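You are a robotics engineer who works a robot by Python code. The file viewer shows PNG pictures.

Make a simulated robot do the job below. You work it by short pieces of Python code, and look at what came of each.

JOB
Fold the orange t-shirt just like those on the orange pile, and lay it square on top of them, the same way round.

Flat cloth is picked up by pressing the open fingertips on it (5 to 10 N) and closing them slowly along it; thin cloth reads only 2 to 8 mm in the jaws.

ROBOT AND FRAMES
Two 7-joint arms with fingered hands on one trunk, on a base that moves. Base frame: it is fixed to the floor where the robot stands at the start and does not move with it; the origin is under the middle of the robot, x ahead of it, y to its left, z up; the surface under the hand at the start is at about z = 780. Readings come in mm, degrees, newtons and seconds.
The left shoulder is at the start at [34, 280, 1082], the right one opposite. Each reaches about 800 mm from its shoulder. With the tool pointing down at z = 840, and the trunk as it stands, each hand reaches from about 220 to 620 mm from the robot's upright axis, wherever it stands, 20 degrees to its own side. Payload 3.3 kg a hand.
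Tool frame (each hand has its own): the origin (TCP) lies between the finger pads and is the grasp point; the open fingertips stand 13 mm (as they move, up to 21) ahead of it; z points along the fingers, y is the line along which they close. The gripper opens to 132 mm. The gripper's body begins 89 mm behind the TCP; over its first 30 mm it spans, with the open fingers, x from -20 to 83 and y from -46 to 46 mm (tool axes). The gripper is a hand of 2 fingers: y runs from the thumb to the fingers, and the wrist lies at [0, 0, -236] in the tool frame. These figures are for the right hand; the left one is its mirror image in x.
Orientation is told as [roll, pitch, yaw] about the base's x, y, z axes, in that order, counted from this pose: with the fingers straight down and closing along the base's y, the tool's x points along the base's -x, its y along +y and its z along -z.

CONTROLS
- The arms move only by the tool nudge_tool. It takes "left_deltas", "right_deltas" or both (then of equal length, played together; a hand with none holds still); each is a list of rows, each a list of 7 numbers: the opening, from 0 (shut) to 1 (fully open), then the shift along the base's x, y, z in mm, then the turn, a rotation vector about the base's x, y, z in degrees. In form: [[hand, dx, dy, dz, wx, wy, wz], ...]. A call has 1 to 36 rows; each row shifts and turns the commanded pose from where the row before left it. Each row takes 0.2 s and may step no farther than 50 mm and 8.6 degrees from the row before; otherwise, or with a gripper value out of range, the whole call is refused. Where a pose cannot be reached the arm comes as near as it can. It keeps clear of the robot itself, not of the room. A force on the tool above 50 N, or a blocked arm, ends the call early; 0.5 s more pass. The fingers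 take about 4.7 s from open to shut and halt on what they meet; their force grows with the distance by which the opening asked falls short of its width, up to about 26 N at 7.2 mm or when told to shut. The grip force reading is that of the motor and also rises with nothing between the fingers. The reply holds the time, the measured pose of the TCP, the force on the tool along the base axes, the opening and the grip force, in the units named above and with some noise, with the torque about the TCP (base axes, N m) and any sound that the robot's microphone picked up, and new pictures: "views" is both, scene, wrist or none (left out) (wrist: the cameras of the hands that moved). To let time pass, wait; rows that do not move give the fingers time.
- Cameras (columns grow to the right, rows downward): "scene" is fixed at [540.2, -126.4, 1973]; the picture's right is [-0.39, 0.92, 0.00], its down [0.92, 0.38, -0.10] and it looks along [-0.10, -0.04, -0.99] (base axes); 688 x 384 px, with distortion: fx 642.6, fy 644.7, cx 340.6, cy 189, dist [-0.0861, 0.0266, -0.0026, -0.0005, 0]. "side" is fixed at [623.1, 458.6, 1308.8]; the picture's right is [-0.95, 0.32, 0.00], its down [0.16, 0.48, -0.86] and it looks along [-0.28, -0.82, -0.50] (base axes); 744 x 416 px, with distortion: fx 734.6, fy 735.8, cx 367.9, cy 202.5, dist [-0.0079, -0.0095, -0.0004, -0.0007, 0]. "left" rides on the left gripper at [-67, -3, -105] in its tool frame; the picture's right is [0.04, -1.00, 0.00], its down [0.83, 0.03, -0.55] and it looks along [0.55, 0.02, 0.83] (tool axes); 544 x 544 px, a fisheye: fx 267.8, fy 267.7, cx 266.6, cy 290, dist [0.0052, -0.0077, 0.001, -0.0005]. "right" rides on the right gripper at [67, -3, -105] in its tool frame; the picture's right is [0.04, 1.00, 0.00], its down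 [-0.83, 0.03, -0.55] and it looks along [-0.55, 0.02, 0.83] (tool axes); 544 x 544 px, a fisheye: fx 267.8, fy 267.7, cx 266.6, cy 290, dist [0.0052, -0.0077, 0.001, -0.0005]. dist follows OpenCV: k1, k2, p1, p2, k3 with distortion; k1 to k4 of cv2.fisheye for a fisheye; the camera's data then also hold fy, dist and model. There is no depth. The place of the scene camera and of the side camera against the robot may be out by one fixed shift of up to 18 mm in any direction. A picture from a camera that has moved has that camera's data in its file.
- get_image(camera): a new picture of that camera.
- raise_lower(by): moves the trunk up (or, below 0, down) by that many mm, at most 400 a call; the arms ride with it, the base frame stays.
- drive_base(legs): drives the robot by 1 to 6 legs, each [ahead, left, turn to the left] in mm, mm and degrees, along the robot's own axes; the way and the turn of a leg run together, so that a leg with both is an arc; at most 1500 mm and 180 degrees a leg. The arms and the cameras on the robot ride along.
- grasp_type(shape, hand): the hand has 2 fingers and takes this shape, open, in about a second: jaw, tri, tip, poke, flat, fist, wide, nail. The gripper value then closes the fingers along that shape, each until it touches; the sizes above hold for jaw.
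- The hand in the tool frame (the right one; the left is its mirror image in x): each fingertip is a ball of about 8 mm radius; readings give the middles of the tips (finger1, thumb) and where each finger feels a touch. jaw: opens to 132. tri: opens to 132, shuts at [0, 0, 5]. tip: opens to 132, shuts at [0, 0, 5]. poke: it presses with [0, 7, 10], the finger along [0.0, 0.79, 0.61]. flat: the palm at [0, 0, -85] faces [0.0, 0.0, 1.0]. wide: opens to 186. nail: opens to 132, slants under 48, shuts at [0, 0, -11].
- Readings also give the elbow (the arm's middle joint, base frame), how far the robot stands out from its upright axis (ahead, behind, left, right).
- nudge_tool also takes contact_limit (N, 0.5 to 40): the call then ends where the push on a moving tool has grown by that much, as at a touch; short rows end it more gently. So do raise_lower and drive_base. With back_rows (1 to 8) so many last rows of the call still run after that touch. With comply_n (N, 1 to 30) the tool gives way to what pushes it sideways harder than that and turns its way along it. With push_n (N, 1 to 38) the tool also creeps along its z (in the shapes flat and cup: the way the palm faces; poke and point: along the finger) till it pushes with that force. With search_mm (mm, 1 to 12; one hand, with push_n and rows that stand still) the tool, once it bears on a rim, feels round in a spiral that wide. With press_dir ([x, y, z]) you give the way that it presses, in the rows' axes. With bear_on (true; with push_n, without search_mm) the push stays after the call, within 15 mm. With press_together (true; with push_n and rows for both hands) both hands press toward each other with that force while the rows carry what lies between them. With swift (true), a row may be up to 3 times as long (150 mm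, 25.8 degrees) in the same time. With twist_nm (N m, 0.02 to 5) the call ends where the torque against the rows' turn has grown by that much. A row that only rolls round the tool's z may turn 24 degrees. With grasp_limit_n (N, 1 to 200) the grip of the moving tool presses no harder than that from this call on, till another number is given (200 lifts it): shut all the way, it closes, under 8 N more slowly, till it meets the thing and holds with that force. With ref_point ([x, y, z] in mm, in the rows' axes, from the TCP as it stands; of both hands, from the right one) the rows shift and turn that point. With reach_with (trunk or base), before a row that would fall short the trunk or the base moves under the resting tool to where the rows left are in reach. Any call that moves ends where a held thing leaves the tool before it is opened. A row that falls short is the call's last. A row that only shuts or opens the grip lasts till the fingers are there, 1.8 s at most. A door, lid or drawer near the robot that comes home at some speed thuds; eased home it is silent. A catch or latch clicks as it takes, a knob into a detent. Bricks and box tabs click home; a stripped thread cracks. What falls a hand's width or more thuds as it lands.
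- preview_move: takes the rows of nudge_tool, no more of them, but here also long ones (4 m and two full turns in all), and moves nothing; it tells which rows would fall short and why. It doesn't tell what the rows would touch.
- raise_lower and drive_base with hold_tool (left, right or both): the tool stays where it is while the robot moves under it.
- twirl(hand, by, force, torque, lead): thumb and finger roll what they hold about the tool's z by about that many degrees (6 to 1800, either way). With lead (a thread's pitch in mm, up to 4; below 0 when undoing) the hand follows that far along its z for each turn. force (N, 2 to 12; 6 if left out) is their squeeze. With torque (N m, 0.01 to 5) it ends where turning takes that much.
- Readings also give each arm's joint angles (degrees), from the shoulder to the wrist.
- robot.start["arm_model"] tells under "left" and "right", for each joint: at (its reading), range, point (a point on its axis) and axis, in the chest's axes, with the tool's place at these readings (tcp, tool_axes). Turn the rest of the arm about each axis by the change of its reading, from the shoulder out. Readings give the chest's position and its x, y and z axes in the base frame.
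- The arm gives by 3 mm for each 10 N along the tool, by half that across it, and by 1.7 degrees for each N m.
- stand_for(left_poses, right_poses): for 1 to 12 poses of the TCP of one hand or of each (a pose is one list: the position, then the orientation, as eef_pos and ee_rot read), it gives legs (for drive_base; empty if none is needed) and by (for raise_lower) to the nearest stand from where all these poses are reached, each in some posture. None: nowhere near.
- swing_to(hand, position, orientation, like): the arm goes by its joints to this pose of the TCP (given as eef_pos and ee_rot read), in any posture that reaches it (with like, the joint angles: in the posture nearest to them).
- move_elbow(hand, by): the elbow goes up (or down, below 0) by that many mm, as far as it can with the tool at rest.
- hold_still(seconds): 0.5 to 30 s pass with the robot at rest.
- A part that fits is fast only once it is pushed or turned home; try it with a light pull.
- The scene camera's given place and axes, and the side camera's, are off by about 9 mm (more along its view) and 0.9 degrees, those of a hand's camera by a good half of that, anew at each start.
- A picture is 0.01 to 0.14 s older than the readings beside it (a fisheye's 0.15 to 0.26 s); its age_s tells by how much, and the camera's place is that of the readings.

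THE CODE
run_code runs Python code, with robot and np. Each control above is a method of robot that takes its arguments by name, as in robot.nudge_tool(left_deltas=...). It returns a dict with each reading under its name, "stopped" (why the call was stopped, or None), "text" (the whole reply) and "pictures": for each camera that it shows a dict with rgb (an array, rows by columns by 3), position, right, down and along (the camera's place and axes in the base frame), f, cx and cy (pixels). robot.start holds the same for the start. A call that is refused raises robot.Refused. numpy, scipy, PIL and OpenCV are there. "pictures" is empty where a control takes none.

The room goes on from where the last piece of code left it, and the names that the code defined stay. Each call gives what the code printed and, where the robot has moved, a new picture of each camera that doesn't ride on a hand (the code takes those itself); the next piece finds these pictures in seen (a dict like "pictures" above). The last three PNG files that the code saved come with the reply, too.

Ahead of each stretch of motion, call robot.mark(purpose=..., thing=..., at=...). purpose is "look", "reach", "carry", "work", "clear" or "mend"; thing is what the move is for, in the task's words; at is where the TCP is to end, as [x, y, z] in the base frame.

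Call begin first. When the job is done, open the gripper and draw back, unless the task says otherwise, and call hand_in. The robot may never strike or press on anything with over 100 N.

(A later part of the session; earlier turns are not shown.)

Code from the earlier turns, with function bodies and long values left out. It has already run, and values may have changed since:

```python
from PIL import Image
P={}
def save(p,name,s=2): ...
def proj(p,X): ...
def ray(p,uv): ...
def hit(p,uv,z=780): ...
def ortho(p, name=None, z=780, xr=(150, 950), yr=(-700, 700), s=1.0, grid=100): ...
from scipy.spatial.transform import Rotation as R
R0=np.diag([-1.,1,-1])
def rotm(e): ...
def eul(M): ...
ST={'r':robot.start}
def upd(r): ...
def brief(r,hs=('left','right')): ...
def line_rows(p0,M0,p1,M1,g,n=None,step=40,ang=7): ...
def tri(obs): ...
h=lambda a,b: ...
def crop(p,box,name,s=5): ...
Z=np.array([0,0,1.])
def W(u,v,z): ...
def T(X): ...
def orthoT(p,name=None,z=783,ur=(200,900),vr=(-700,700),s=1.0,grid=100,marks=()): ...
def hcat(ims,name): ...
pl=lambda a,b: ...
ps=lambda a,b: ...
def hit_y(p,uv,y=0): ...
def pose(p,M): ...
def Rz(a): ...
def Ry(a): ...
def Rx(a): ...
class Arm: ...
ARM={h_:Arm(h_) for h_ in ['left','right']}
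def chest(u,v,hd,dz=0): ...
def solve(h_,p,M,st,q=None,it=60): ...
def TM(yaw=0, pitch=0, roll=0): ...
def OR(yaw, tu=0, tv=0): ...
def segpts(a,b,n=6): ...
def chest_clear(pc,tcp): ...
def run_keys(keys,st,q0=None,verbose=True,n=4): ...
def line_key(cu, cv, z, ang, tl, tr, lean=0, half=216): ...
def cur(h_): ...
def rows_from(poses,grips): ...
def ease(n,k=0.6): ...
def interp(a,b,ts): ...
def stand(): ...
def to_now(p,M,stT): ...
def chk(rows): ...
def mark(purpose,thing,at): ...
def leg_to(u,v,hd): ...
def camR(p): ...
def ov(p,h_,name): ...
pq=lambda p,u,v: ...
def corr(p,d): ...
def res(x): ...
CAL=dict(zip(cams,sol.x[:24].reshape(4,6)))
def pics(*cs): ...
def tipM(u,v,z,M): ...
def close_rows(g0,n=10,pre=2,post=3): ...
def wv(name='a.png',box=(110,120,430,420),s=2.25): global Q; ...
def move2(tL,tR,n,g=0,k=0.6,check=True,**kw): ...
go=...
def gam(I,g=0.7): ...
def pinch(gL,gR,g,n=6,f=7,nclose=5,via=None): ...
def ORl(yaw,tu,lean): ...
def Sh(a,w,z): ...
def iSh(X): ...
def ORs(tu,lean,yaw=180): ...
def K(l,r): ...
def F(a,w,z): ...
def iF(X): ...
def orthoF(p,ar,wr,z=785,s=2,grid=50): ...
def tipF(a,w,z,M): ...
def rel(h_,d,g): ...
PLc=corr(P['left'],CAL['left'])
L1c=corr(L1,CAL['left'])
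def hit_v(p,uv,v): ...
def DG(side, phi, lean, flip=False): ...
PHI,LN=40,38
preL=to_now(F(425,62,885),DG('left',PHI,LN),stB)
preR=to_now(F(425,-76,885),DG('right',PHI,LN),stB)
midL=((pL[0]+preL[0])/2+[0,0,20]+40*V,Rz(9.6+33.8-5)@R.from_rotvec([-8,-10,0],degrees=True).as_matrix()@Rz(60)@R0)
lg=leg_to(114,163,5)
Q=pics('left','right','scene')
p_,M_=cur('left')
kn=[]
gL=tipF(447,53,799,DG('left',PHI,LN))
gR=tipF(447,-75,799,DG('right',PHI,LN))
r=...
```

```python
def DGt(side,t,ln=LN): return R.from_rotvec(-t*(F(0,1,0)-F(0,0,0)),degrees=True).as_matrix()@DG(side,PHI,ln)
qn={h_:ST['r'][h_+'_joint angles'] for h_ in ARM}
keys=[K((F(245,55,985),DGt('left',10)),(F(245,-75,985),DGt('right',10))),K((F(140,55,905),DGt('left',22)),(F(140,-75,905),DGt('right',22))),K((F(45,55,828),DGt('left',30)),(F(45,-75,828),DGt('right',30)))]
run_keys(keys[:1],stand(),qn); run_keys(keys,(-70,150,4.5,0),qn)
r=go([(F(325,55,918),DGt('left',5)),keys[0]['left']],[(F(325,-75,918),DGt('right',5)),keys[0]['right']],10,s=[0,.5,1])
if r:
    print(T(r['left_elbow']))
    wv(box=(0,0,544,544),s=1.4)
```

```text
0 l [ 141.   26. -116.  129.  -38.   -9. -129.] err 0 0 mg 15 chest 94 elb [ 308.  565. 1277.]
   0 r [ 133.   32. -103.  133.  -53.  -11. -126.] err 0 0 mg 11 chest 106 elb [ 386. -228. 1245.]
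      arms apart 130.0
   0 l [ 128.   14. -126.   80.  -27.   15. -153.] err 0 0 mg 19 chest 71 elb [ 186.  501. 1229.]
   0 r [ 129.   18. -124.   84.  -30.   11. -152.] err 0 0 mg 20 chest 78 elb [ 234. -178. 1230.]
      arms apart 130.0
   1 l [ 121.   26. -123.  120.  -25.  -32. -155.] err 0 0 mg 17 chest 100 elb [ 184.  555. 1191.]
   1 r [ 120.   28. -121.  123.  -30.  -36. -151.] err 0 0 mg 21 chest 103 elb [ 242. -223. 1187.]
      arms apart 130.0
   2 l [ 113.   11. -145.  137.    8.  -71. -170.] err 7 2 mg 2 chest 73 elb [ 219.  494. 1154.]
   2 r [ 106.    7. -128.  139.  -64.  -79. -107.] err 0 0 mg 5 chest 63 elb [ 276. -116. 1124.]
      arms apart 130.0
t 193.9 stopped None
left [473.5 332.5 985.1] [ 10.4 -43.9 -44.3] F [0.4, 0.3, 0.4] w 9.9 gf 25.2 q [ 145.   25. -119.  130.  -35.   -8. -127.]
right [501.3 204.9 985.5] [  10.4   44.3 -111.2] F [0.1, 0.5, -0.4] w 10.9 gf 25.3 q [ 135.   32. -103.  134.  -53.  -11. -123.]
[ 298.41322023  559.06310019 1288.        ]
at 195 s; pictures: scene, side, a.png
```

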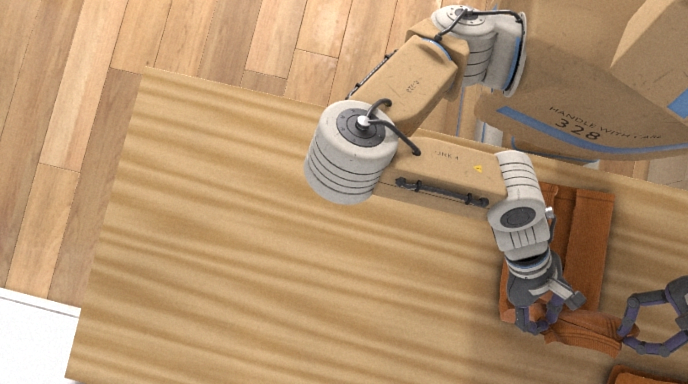

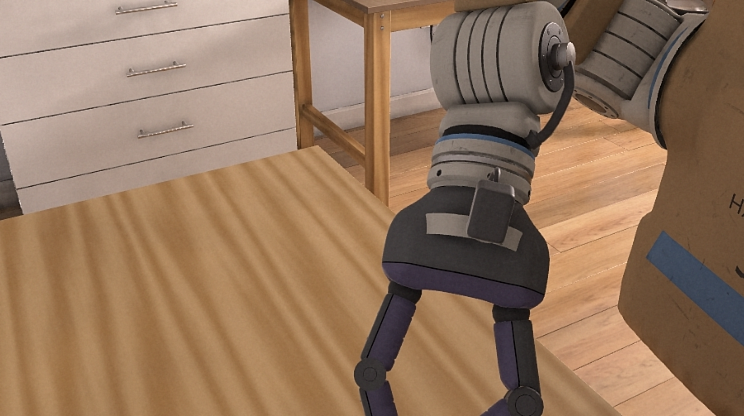

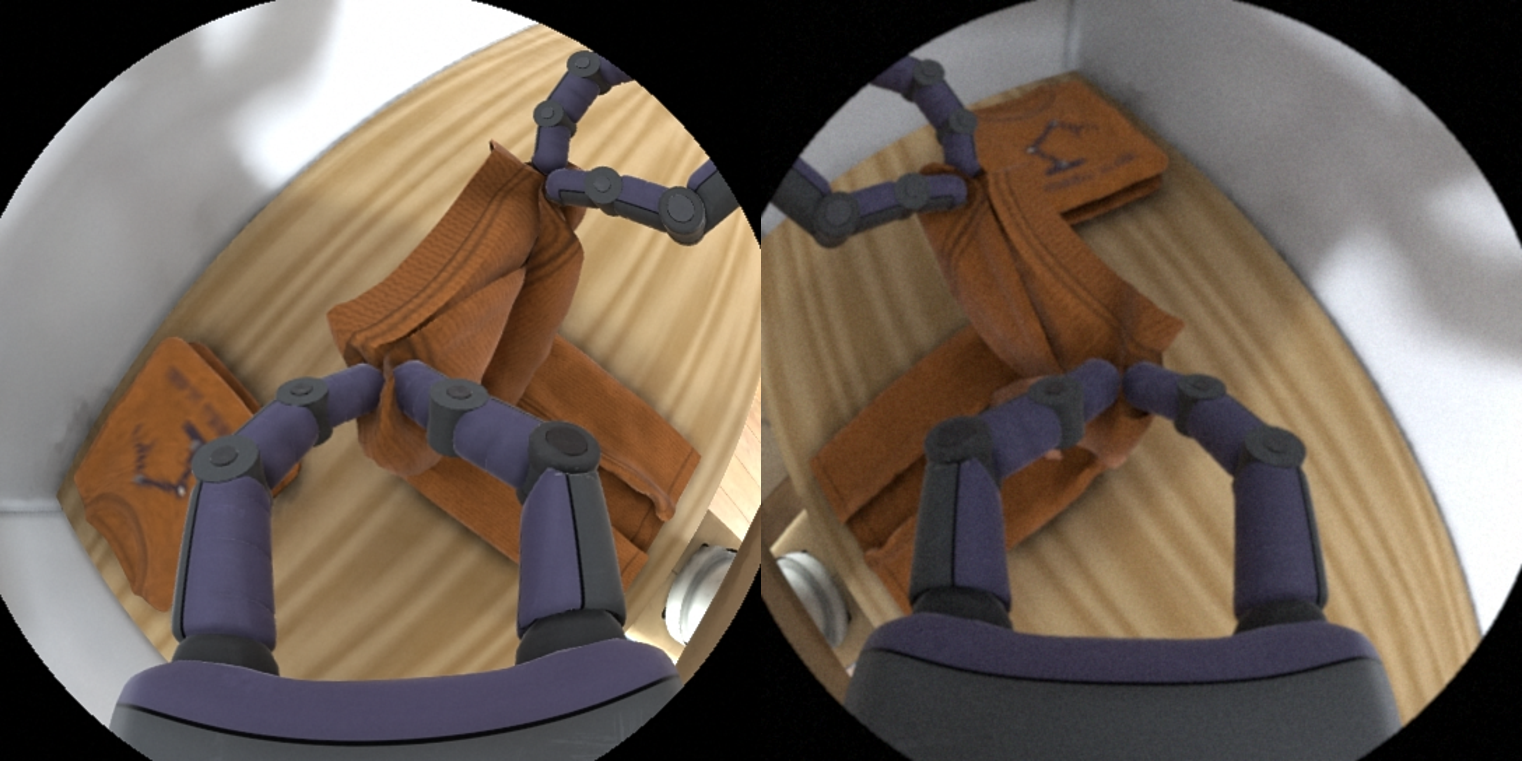

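```python
hcat([orthoT(p,z=0,ur=(-1000,300),vr=(-600,800),s=0.36,grid=200) for p in [PLc,L1c,corr(P['side'],CAL['side'])]],'a.png')
for st in [(-90,125,4.5,0),(-90,140,4.5,0)]:
    print(st); run_keys(keys,st,{h_:ST['r'][h_+'_joint angles'] for h_ in ARM})
```

```text
(-90, 125, 4.5, 0)
   0 l [ 127.   15. -128.   74.  -24.   19. -156.] err 0 0 mg 16 chest 73 elb [ 168.  479. 1222.]
   0 r [ 126.   12. -125.   75.  -29.   14. -152.] err 0 0 mg 20 chest 64 elb [ 222. -170. 1223.]
      arms apart 130.0
   1 l [ 122.   29. -127.  117.  -20.  -27. -161.] err 0 0 mg 11 chest 107 elb [ 155.  547. 1189.]
   1 r [ 120.   22. -122.  116.  -29.  -33. -150.] err 0 0 mg 22 chest 90 elb [ 230. -220. 1190.]
      arms apart 130.0
   2 l [ 115.   17. -145.  135.    5.  -64. -170.] err 11 3 mg 2 chest 86 elb [ 189.  497. 1162.]
   2 r [ 114.    6. -145.  133.    1.  -72. -158.] err 0 0 mg 2 chest 62 elb [ 249. -145. 1159.]
      arms apart 130.0
(-90, 140, 4.5, 0)
   0 l [ 126.   13. -128.   73.  -25.   19. -155.] err 0 0 mg 17 chest 68 elb [ 171.  484. 1222.]
   0 r [ 127.   14. -125.   77.  -28.   14. -153.] err 0 0 mg 19 chest 70 elb [ 220. -168. 1224.]
      arms apart 130.0
   1 l [ 121.   26. -126.  116.  -21.  -28. -158.] err 0 0 mg 14 chest 101 elb [ 162.  548. 1191.]
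   1 r [ 120.   25. -123.  118.  -27.  -32. -152.] err 0 0 mg 20 chest 97 elb [ 226. -220. 1189.]
      arms apart 130.0
   2 l [ 114.   14. -145.  134.    6.  -66. -170.] err 8 3 mg 2 chest 80 elb [ 194.  498. 1159.]
   2 r [ 112.   12. -145.  134.    8.  -71. -170.] err 3 1 mg 2 chest 76 elb [ 251. -161. 1148.]
      arms apart 130.0
at 195 s; pictures: a.png
```

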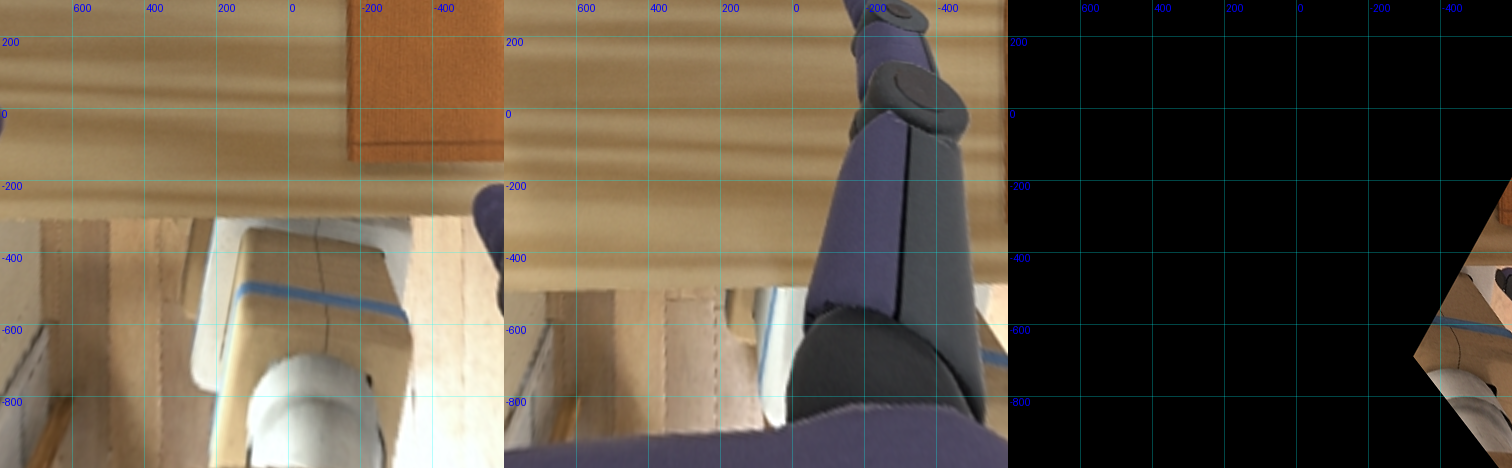

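```python
mark('work','orange t-shirt',F(45,55,828))
r=upd(robot.drive_base(legs=[leg_to(-95,135,4.5)],hold_tool='both')); brief(r); print(stand(),iF(cur('left')[0]),iF(cur('right')[0]),T(r['left_elbow']))
for t,ln in [(30,38),(24,38),(28,28),(34,22)]:
    print(t,ln); go([(F(150,55,905),DGt('left',(t+10)/2,(ln+38)/2)),(F(60,55,835),DGt('left',t,ln))],[(F(150,-75,905),DGt('right',(t+10)/2,(ln+38)/2)),(F(60,-75,835),DGt('right',t,ln))],12,s=[0,.52,1],dry=True)
Q=pics('scene'); orthoF(Q['scene'],(-30,370),(-200,200),s=2,z=786).save('a.png')
```

```text
t 199.8 stopped None
left [475.2 334.  985.1] [ 10.6 -44.3 -44.6] F [0.5, 0.3, 0.2] w 9.9 gf 26.2 q [ 126.   14. -126.   74.  -25.   18. -156.]
right [503.  207.9 985.1] [  10.4   44.2 -111.2] F [0.1, 0.1, -0.3] w 10.9 gf 25.7 q [ 120.   17. -110.   75.  -42.    9. -161.]
(np.float64(-87.10904363520345), np.float64(132.58376415293174), 4.5, 1.5) [247.27988938  56.06153204 985.1       ] [247.35325396 -73.06648435 985.1       ] [ 167.3754217   485.89141607 1223.        ]
30 38
['max step 26.7 mm 2.3 deg', 'max step 26.7 mm 2.3 deg'] left hand would fall short: row 11, 12 (row 11: joint 3, 7 at its end (1 is at the shoulder); short by 9.0 mm and 1.0 degrees; another posture of the arm reaches the last pose; with reach_with the robot looks for a place from which the rows are in reach)
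left fingertips at the last pose, as now bent (base frame): [[298.0, 297.0, 836.0], [289.0, 285.0, 830.0]]
right fingertips at the last pose, as now bent (base frame): [[326.0, 164.0, 836.0], [313.0, 171.0, 830.0]]
24 38
['max step 26.7 mm 1.6 deg', 'max step 26.7 mm 1.6 deg'] every row is in reach
left fingertips at the last pose, as now bent (base frame): [[298.0, 297.0, 836.0], [288.0, 285.0, 831.0]]
right fingertips at the last pose, as now bent (base frame): [[326.0, 164.0, 836.0], [313.0, 171.0, 831.0]]
28 28
['max step 26.7 mm 1.6 deg', 'max step 26.7 mm 1.6 deg'] every row is in reach
left fingertips at the last pose, as now bent (base frame): [[298.0, 298.0, 836.0], [289.0, 285.0, 830.0]]
right fingertips at the last pose, as now bent (base frame): [[326.0, 163.0, 836.0], [313.0, 171.0, 830.0]]
34 22
['max step 26.7 mm 2.1 deg', 'max step 26.7 mm 2.1 deg'] every row is in reach
left fingertips at the last pose, as now bent (base frame): [[298.0, 298.0, 836.0], [289.0, 285.0, 829.0]]
right fingertips at the last pose, as now bent (base frame): [[326.0, 163.0, 836.0], [314.0, 171.0, 830.0]]
at 200 s; pictures: scene, side, a.png
```

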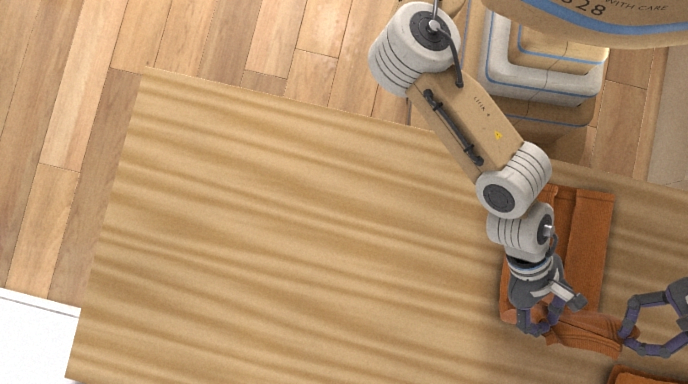

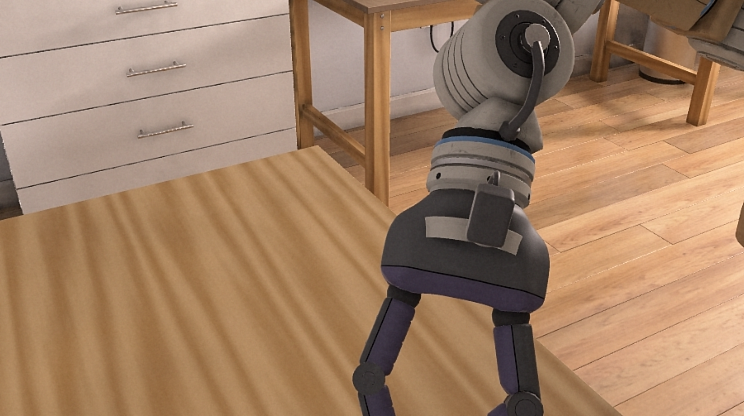

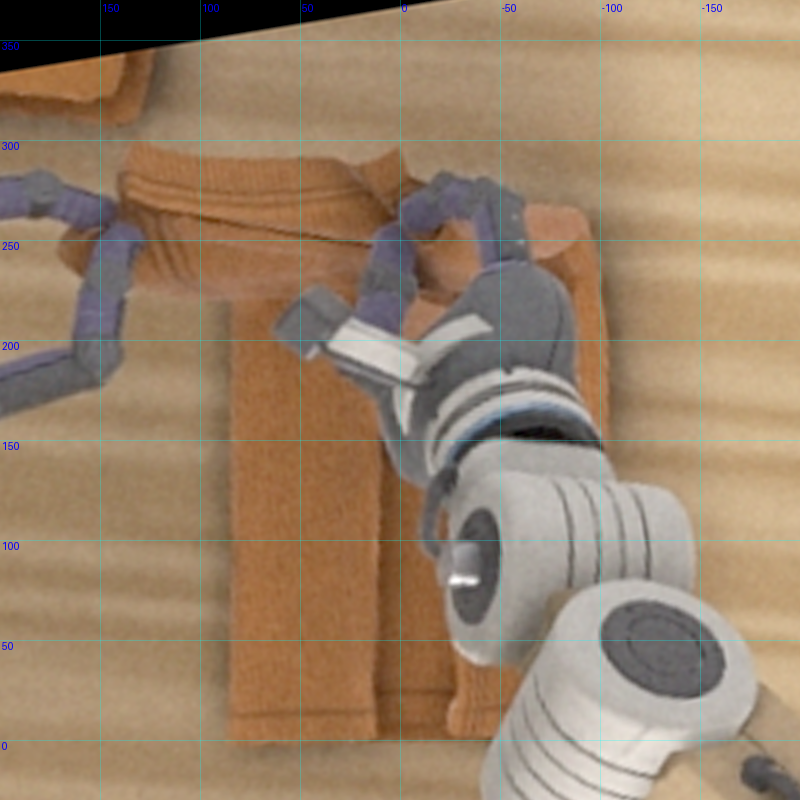

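```python
r=go([(F(155,55,908),DGt('left',18,36)),(F(68,55,838),DGt('left',27,33))],[(F(155,-75,908),DGt('right',18,36)),(F(68,-75,838),DGt('right',27,33))],12,s=[0,.52,1])
wv(box=(0,0,544,544),s=1.4)
Q['scene']=pics('scene')['scene']; orthoF(Q['scene'],(-30,320),(-170,170),s=2.5,z=797).save('b.png')
```

```text
t 203.0 stopped None
left [299.9 294.9 838. ] [ 30.2 -47.  -57.5] F [0.4, 0.3, 0.5] w 9.7 gf 25.7 q [ 113.   23. -130.  131.  -21.  -53. -157.]
right [328.4 166.9 837.9] [ 30.7  46.9 -97.3] F [0.4, 1.1, 0.2] w 10.7 gf 25.8 q [ 108.   18. -118.  130.  -46.  -58. -136.]
at 203 s; pictures: scene, side, a.png, b.png
```

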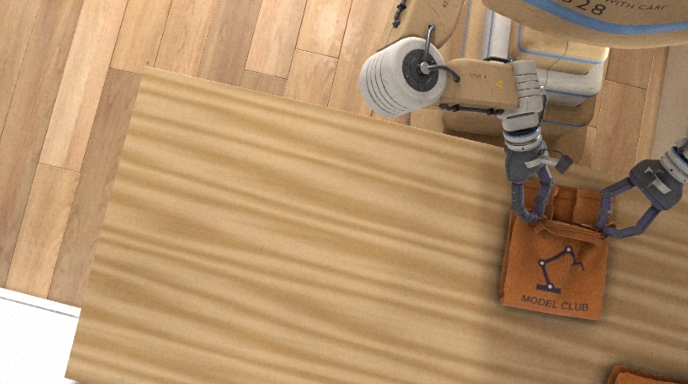

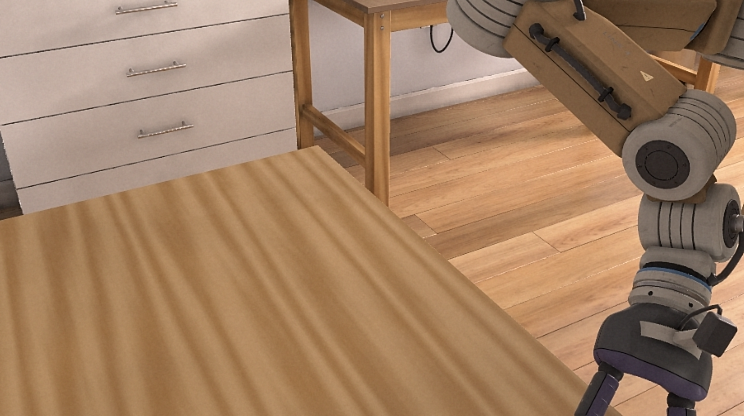

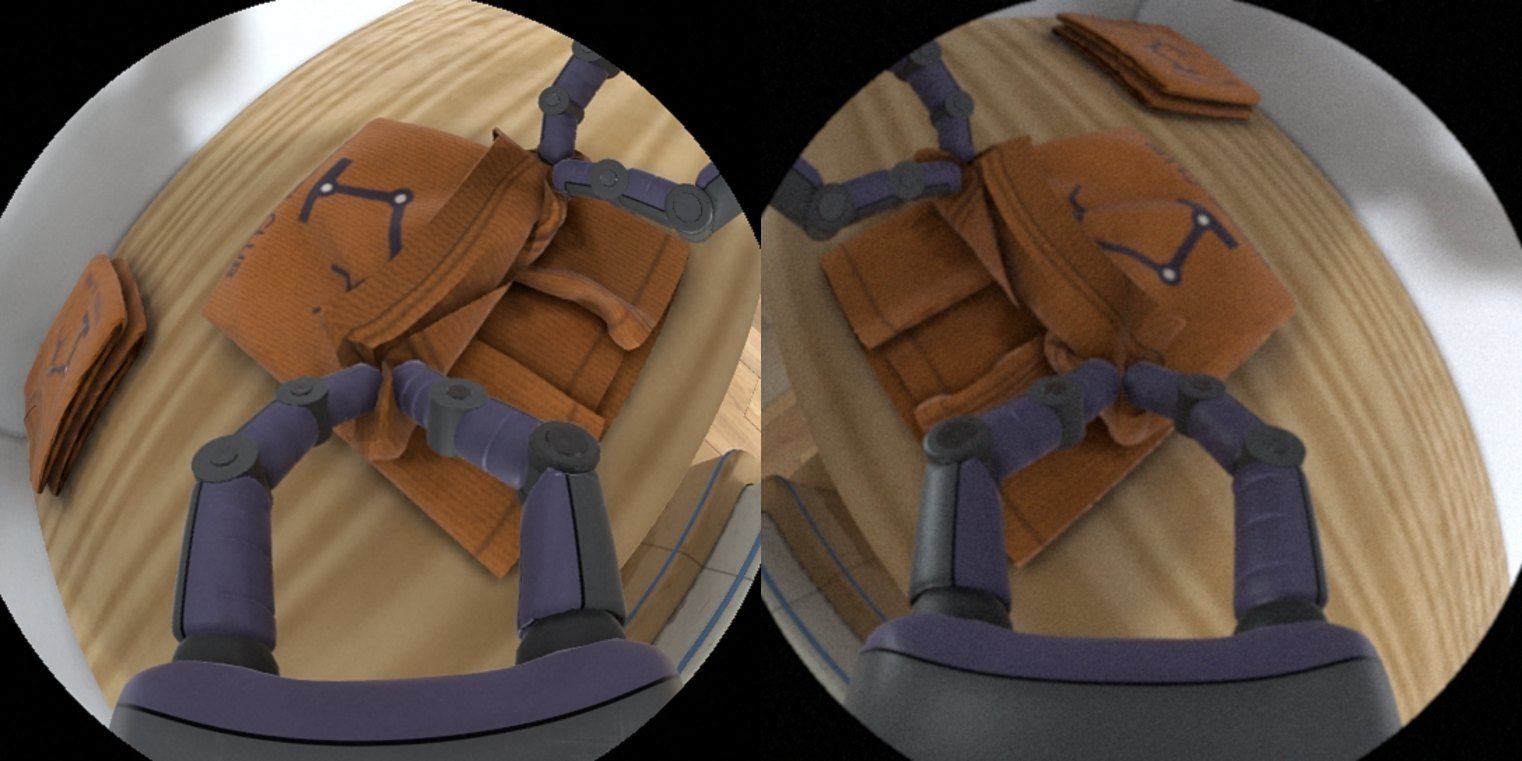

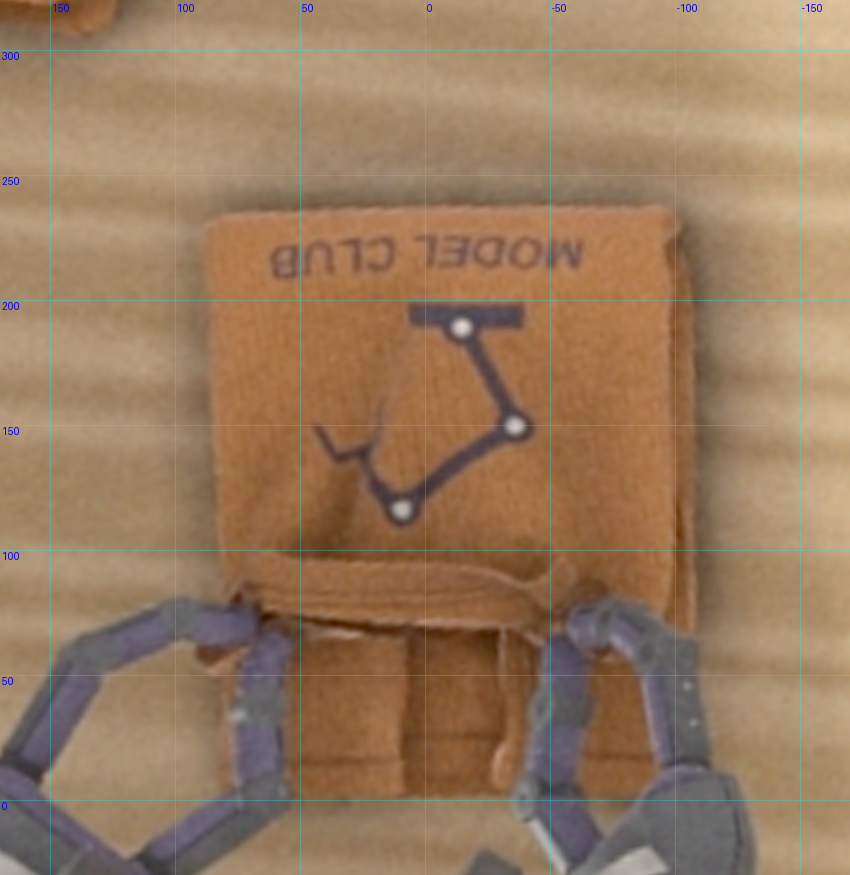

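```python
r=go([(F(36,52,830),DGt('left',27,28))],[(F(36,-78,830),DGt('right',27,28))],5)
Q=pics('scene'); orthoF(Q['scene'],(-50,280),(-170,170),s=2.5,z=797).save('b.png')
```

```text
t 204.9 stopped None
left [270.5 284.6 830.1] [ 29.  -42.5 -54.7] F [0.2, 0.0, 0.6] w 9.5 gf 26.3 q [ 117.   10. -127.  135.  -46.  -54. -125.]
right [298.2 158.6 830.5] [  28.2   42.3 -101.2] F [0.4, 1.0, 0.2] w 10.7 gf 25.2 q [ 113.    4. -119.  134.  -68.  -53. -103.]
at 205 s; pictures: scene, side, b.png
```

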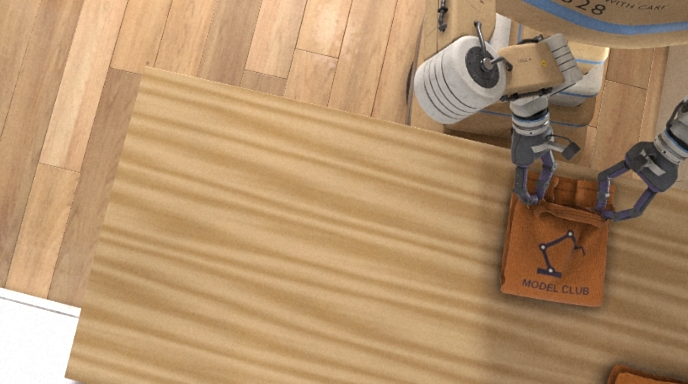

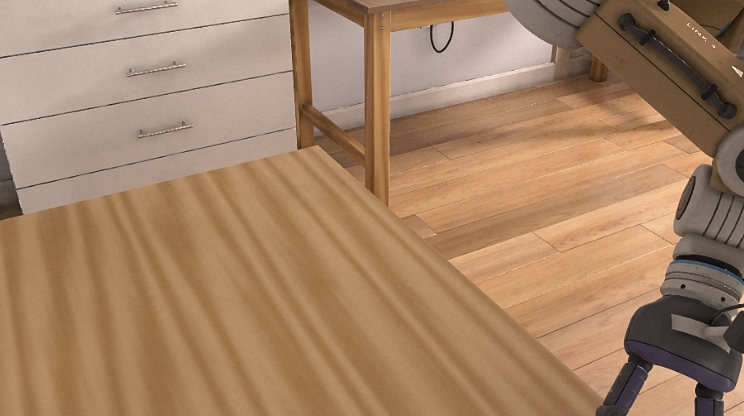

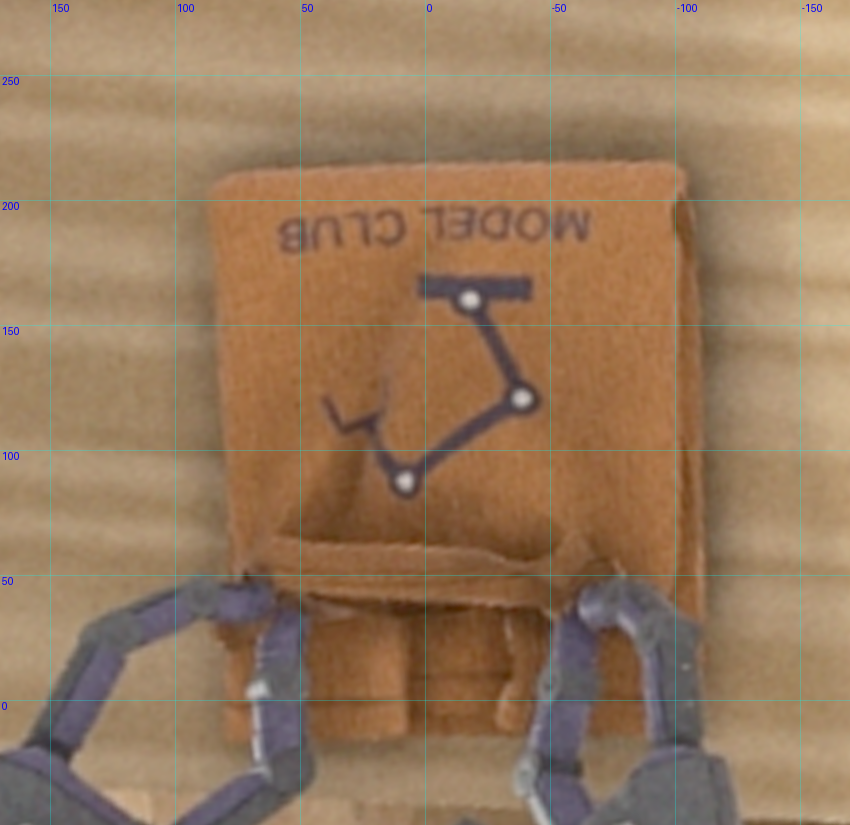

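```python
mark('clear','orange t-shirt',F(0,80,900))
op=[[0.22,0,0,0,0,0,0]]*3
r=upd(robot.nudge_tool(left_deltas=op,right_deltas=op))
Q=pics('scene'); I1=orthoF(Q['scene'],(-50,280),(-170,170),s=2,z=797)
r=go([(F(5,60,829),DGt('left',20,24)),(F(-8,75,885),DGt('left',8,18))],[(F(5,-86,829),DGt('right',20,24)),(F(-8,-100,885),DGt('right',8,18))],9,g=0.22,s=[0,.5,1],k=0.4)
Q=pics('scene','left','right'); hcat([I1,orthoF(Q['scene'],(-50,280),(-170,170),s=2,z=797)],'b.png')
hcat([gam(Image.fromarray(Q[c]['rgb']).resize((760,760),Image.BICUBIC)) for c in ['left','right']],'c.png')
```

```text
t 210.1 stopped None
left [221.7 298.2 885.5] [  6.4 -22.8 -39.9] F [0.3, 0.2, 0.3] w 29.8 gf 0.0 q [ 134.   19. -115.  130.  -50.   -0. -122.]
right [259.8 126.9 885.6] [   6.5   23.4 -115.5] F [0.0, 0.3, -0.3] w 29.2 gf 0.2 q [ 126.   17. -104.  130.  -63.   -3. -114.]
at 210 s; pictures: scene, side, b.png, c.png
```

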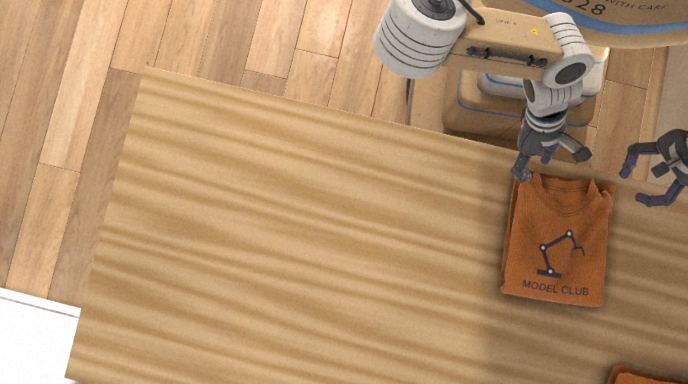

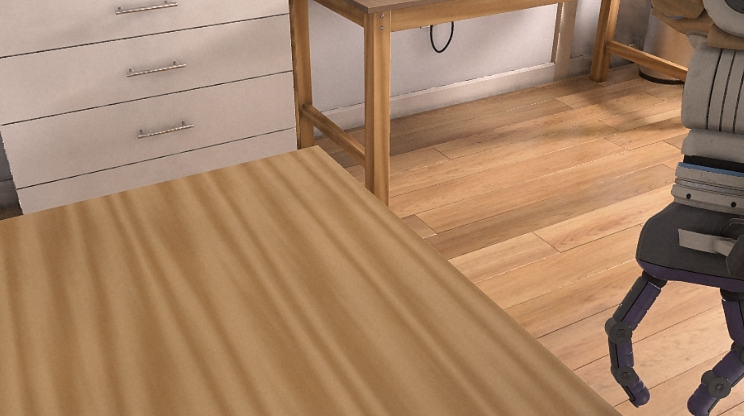

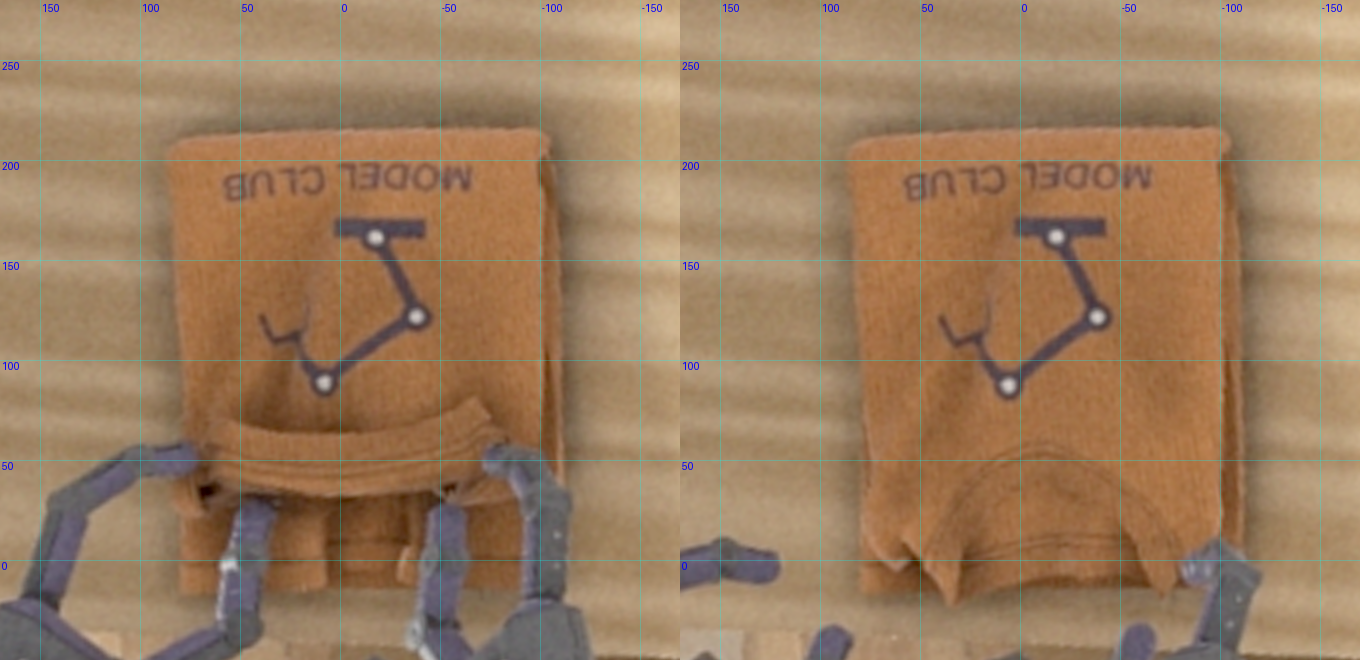

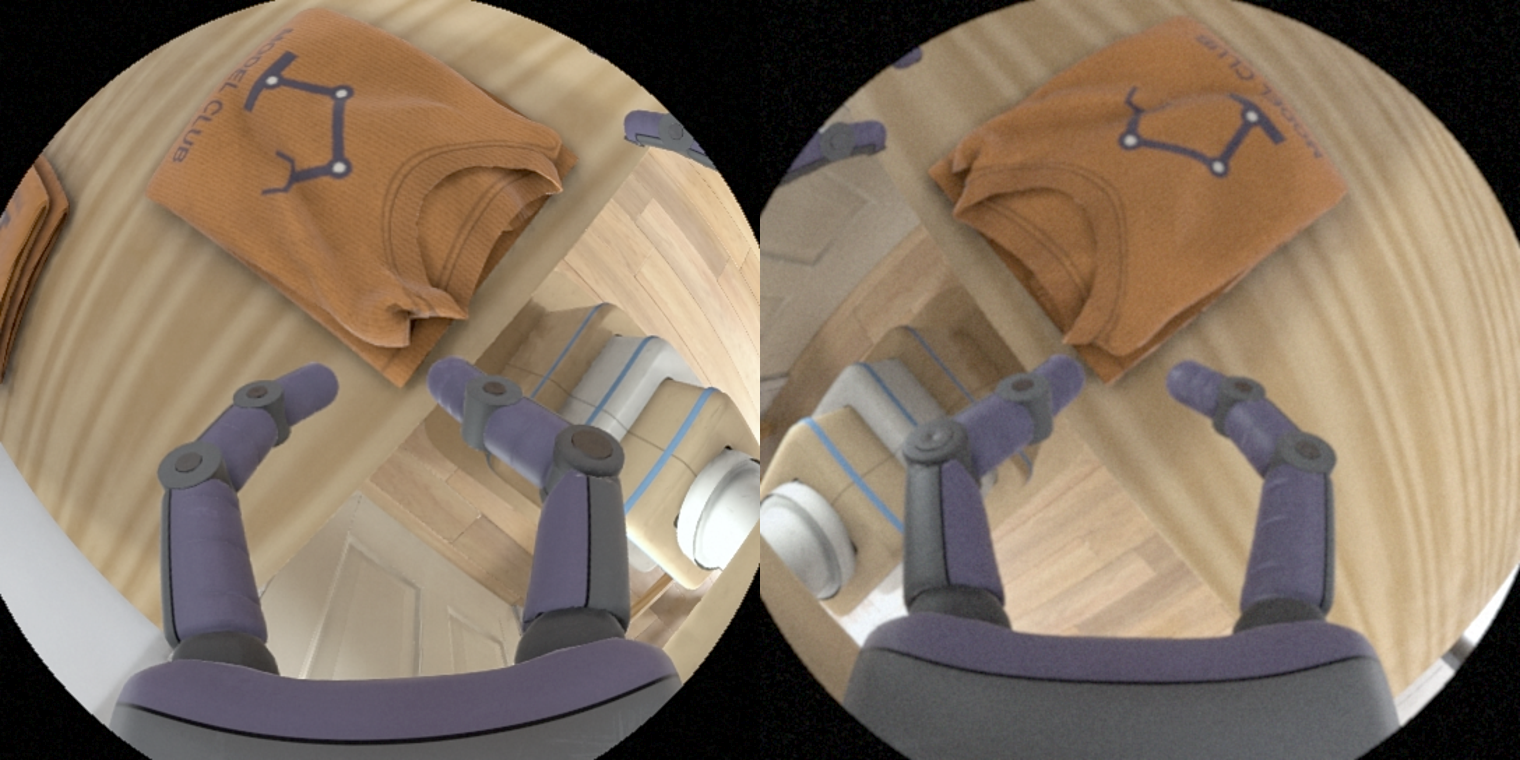

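```python
qL=np.array([120,0,-110,100,-60,15,80.]); qR=np.array([120,10,-120,100,-65,10,-80.])
def ORf(tu,lean=0): return Rz(9.6+2.8)@Rx(lean)@Ry(-tu)@Rz(180)@R0
pk=K((F(15,-84,793),ORf(5)),(F(190,-82,793),ORf(-8)))
for st in [(30,10,15,0),(60,-20,25,0),(20,-10,20,0),(70,-40,30,0)]:
    print(st); run_keys([pk],st,{'left':qL,'right':qR})
def ORp(lean,tv=0): return Rz(9.6-90)@Rx(lean)@Ry(tv)@Rz(180)@R0   # collar to +v; lean forward; tv leans the fingers to +v
keys=[K((W(640,518,1000),ORp(45,-5)),(W(640,343,1000),ORp(45,8))),K((W(778,518,980),ORp(65,-5)),(W(778,343,980),ORp(65,8))),K((W(640,518,848),ORp(30,-5)),(W(640,343,848),ORp(30,8))),K((W(590,518,848),ORp(25,-5)),(W(590,343,848),ORp(25,8)))]
print(T(ORp(30,8)[:,2]))
for st in [(105,220,20,0),(110,215,15,0)]:
    print(st); run_keys(keys,st,{'left':np.array([120,10,-120,80,-50,0,-20.]),'right':np.array([120,0,-120,70,-50,0,-20.])})
```

```text
(30, 10, 15, 0)
   0 l [ 118.  -11. -109.  112.  -61.    9.  110.] err 0 0 mg 12 chest 20 elb [ 263.  279. 1189.]
   0 r [ 113.  -21. -144.   53.  -40.   56.  -78.] err 5 1 mg 2 chest 10 elb [ 355.  -70. 1148.]
      arms apart 175.0
(60, -20, 25, 0)
   0 l [ 118.  -12. -108.  113.  -61.    8.  103.] err 0 0 mg 11 chest 17 elb [ 245.  277. 1187.]
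   0 r [ 111.   -9. -124.   64.  -61.   39.  -82.] err 0 0 mg 14 chest 31 elb [ 432.  -83. 1151.]
      arms apart 175.0
(20, -10, 20, 0)
   0 l [ 117.  -11. -110.  107.  -61.   10.  100.] err 0 0 mg 12 chest 20 elb [ 231.  277. 1184.]
   0 r [ 109.  -21. -143.   43.  -52.   58.  -88.] err 0 0 mg 2 chest 13 elb [ 355.  -60. 1127.]
      arms apart 174.0
(70, -40, 30, 0)
   0 l [ 118.  -12. -107.  113.  -61.    8.   97.] err 0 0 mg 11 chest 18 elb [ 228.  274. 1186.]
   0 r [ 112.   -4. -123.   71.  -60.   36.  -75.] err 0 0 mg 19 chest 40 elb [ 461.  -89. 1157.]
      arms apart 175.0
[ 0.49513403  0.1391731  -0.8575973 ]
(105, 220, 20, 0)
   0 l [ 128.   18. -117.   85.  -43.    3.  -38.] err 0 0 mg 30 chest 78 elb [ 247.  639. 1232.]
   0 r [ 140.  -10. -121.   85.  -65.    3.   20.] err 0 0 mg 13 chest -2 elb [ 403.  109. 1273.]
      arms apart 175.0
   1 l [ 108.    6. -118.   52.  -19.   -6.  -55.] err 0 0 mg 29 chest 63 elb [ 310.  596. 1138.]
   1 r [ 115.   -5. -116.   64.  -63.  -34.   -7.] err 0 0 mg 18 chest 35 elb [ 473.  109. 1172.]
      arms apart 175.0
   2 l [ 110.   10. -117.   67.  -47.    8.  -47.] err 0 0 mg 30 chest 70 elb [ 300.  613. 1149.]
   2 r [ 116.   -6. -119.   77.  -63.   -2.   12.] err 0 0 mg 17 chest 31 elb [ 469.  113. 1178.]
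      arms apart 175.0
   3 l [ 113.   15. -115.   79.  -52.    7.  -42.] err 0 0 mg 32 chest 79 elb [ 284.  635. 1164.]
   3 r [ 120.   -7. -119.   85.  -62.    3.   21.] err 0 0 mg 16 chest 26 elb [ 460.  114. 1197.]
      arms apart 175.0
(110, 215, 15, 0)
   0 l [ 131.   27. -118.   94.  -46.   -1.  -36.] err 0 0 mg 29 chest 98 elb [ 259.  657. 1234.]
   0 r [ 137.  -16. -118.   76.  -66.    4.   14.] err 0 0 mg 7 chest -13 elb [ 392.  107. 1257.]
      arms apart 175.0
   1 l [ 111.   17. -118.   67.  -20.  -13.  -54.] err 0 0 mg 29 chest 86 elb [ 323.  626. 1151.]
   1 r [ 109.  -11. -106.   53.  -59.  -38.  -22.] err 0 0 mg 12 chest 27 elb [ 460.  101. 1145.]
      arms apart 175.0
   2 l [ 112.   20. -117.   79.  -48.    2.  -43.] err 0 0 mg 30 chest 91 elb [ 315.  637. 1156.]
   2 r [ 112.  -13. -114.   66.  -65.   -3.    4.] err 0 0 mg 10 chest 21 elb [ 451.  109. 1157.]
      arms apart 175.0
   3 l [ 115.   24. -116.   90.  -53.    3.  -38.] err 0 0 mg 31 chest 98 elb [ 299.  655. 1169.]
   3 r [ 117.  -13. -116.   76.  -64.    3.   14.] err 0 0 mg 10 chest 15 elb [ 442.  109. 1181.]
      arms apart 175.0
at 210 s; pictures: none, as the robot has not moved
```

```python
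print('door foot',T(hit(Q['scene'],(652,165),0)))
def pk_keys(tl,tr): return [K((W(700,518,995),ORp(50,tl)),(W(700,343,995),ORp(50,tr))),K((W(778,518,980),ORp(65,tl)),(W(778,343,980),ORp(65,tr))),K((W(640,518,848),ORp(30,tl)),(W(640,343,848),ORp(30,tr))),K((W(595,518,848),ORp(22,tl)),(W(595,343,848),ORp(22,tr)))]
for st,tl,tr in [((105,160,20,0),8,18),((102,150,24,0),8,15),((110,140,15,0),12,25)]:
    print(st,tl,tr); run_keys(pk_keys(tl,tr),st,{'left':np.array([120,10,-120,80,-50,0,-20.]),'right':np.array([120,0,-120,70,-50,0,-20.])})
```

```text
door foot [ -1.45027417 688.1399375    0.        ]
(105, 160, 20, 0) 8 18
   0 l [ 122.   10. -119.   66.  -46.   -4.  -44.] err 0 0 mg 28 chest 63 elb [ 282.  547. 1205.]
   0 r [ 124.   -7. -113.   68.  -61.  -13.   -1.] err 0 0 mg 16 chest 21 elb [ 451.   53. 1213.]
      arms apart 175.0
   1 l [ 108.    5. -117.   49.  -27.  -14.  -54.] err 0 0 mg 28 chest 60 elb [ 312.  531. 1139.]
   1 r [ 110.   -4. -110.   59.  -49.  -35.  -22.] err 0 0 mg 19 chest 39 elb [ 480.   49. 1151.]
      arms apart 175.0
   2 l [ 110.    8. -117.   63.  -55.    0.  -48.] err 0 0 mg 29 chest 66 elb [ 304.  546. 1148.]
   2 r [ 106.   -5. -106.   69.  -62.  -13.   -0.] err 0 0 mg 18 chest 40 elb [ 482.   52. 1137.]
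      arms apart 175.0
   3 l [ 115.    8. -121.   70.  -59.    8.  -44.] err 0 0 mg 25 chest 65 elb [ 297.  547. 1170.]
   3 r [ 112.   -5. -110.   75.  -60.   -2.    9.] err 0 0 mg 18 chest 35 elb [ 475.   53. 1160.]
      arms apart 175.0
(102, 150, 24, 0) 8 15
   0 l [ 119.    3. -118.   55.  -44.    1.  -49.] err 0 0 mg 26 chest 50 elb [ 272.  519. 1192.]
   0 r [ 126.   -8. -118.   68.  -64.  -10.    4.] err 0 0 mg 15 chest 17 elb [ 448.   69. 1221.]
      arms apart 175.0
   1 l [ 103.   -6. -116.   30.  -26.   -5.  -61.] err 0 0 mg 17 chest 42 elb [ 303.  485. 1115.]
   1 r [ 111.   -4. -112.   58.  -56.  -35.  -16.] err 0 0 mg 19 chest 38 elb [ 483.   65. 1155.]
      arms apart 175.0
   2 l [ 106.    0. -115.   49.  -56.    4.  -57.] err 0 0 mg 23 chest 53 elb [ 292.  515. 1131.]
   2 r [ 110.   -6. -112.   69.  -62.   -8.    6.] err 0 0 mg 17 chest 37 elb [ 481.   70. 1151.]
      arms apart 175.0
   3 l [ 112.    2. -120.   58.  -60.   12.  -52.] err 0 0 mg 24 chest 52 elb [ 284.  519. 1156.]
   3 r [ 115.   -6. -115.   74.  -60.    2.   14.] err 0 0 mg 17 chest 32 elb [ 474.   69. 1172.]
      arms apart 175.0
(110, 140, 15, 0) 12 25
   0 l [ 124.   18. -119.   76.  -52.  -12.  -41.] err 0 0 mg 28 chest 82 elb [ 297.  550. 1213.]
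   0 r [ 117.   -9. -104.   62.  -55.  -17.  -14.] err 0 0 mg 14 chest 23 elb [ 451.   17. 1186.]
      arms apart 172.0
   1 l [ 111.   15. -118.   63.  -32.  -24.  -50.] err 0 0 mg 29 chest 81 elb [ 327.  540. 1153.]
   1 r [ 104.   -8. -102.   51.  -36.  -33.  -41.] err 0 0 mg 15 chest 35 elb [ 471.   15. 1123.]
      arms apart 172.0
   2 l [ 113.   17. -120.   75.  -58.   -6.  -42.] err 0 0 mg 26 chest 84 elb [ 322.  548. 1159.]
   2 r [ 95.  -7. -89.  60. -60. -23. -20.] err 0 0 mg 16 chest 39 elb [ 475.   14. 1088.]
      arms apart 172.0
   3 l [ 118.   17. -124.   81.  -62.    2.  -39.] err 0 0 mg 22 chest 82 elb [ 314.  548. 1181.]
   3 r [102.  -8. -96.  67. -61. -11.  -6.] err 0 0 mg 15 chest 36 elb [ 472.   15. 1117.]
      arms apart 172.0
at 210 s; pictures: none, as the robot has not moved
```

```python
P=pics('left','right','scene')
Ps=robot.get_image(camera='side')['pictures']['side']
hcat([Image.fromarray(P['left']['rgb']),Image.fromarray(P['right']['rgb'])],'a.png')
hcat([Image.fromarray(P['scene']['rgb']),Image.fromarray(Ps['rgb'])],'b.png')
hcat([orthoF(P['scene'],(-60,260),(-160,140),z=790,s=2),orthoF(P['left'],(-60,260),(-160,140),z=790,s=2),orthoF(P['right'],(-60,260),(-160,140),z=790,s=2)],'c.png')
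print(stand()); brief(ST['r'])
print(CAL.keys())
```

```text
(np.float64(-86.91184442778935), np.float64(132.5504104035885), 4.5, 0.900000000000091)
t 210.1 stopped None
left [221.7 298.2 885.5] [  6.4 -22.8 -39.9] F [0.3, 0.2, 0.3] w 29.8 gf 0.0 q [ 134.   19. -115.  130.  -50.   -0. -122.]
right [259.8 126.9 885.6] [   6.5   23.4 -115.5] F [0.0, 0.3, -0.3] w 29.2 gf 0.2 q [ 126.   17. -104.  130.  -63.   -3. -114.]
dict_keys(['left', 'right', 'scene', 'side'])
at 210 s; pictures: a.png, b.png, c.png
```

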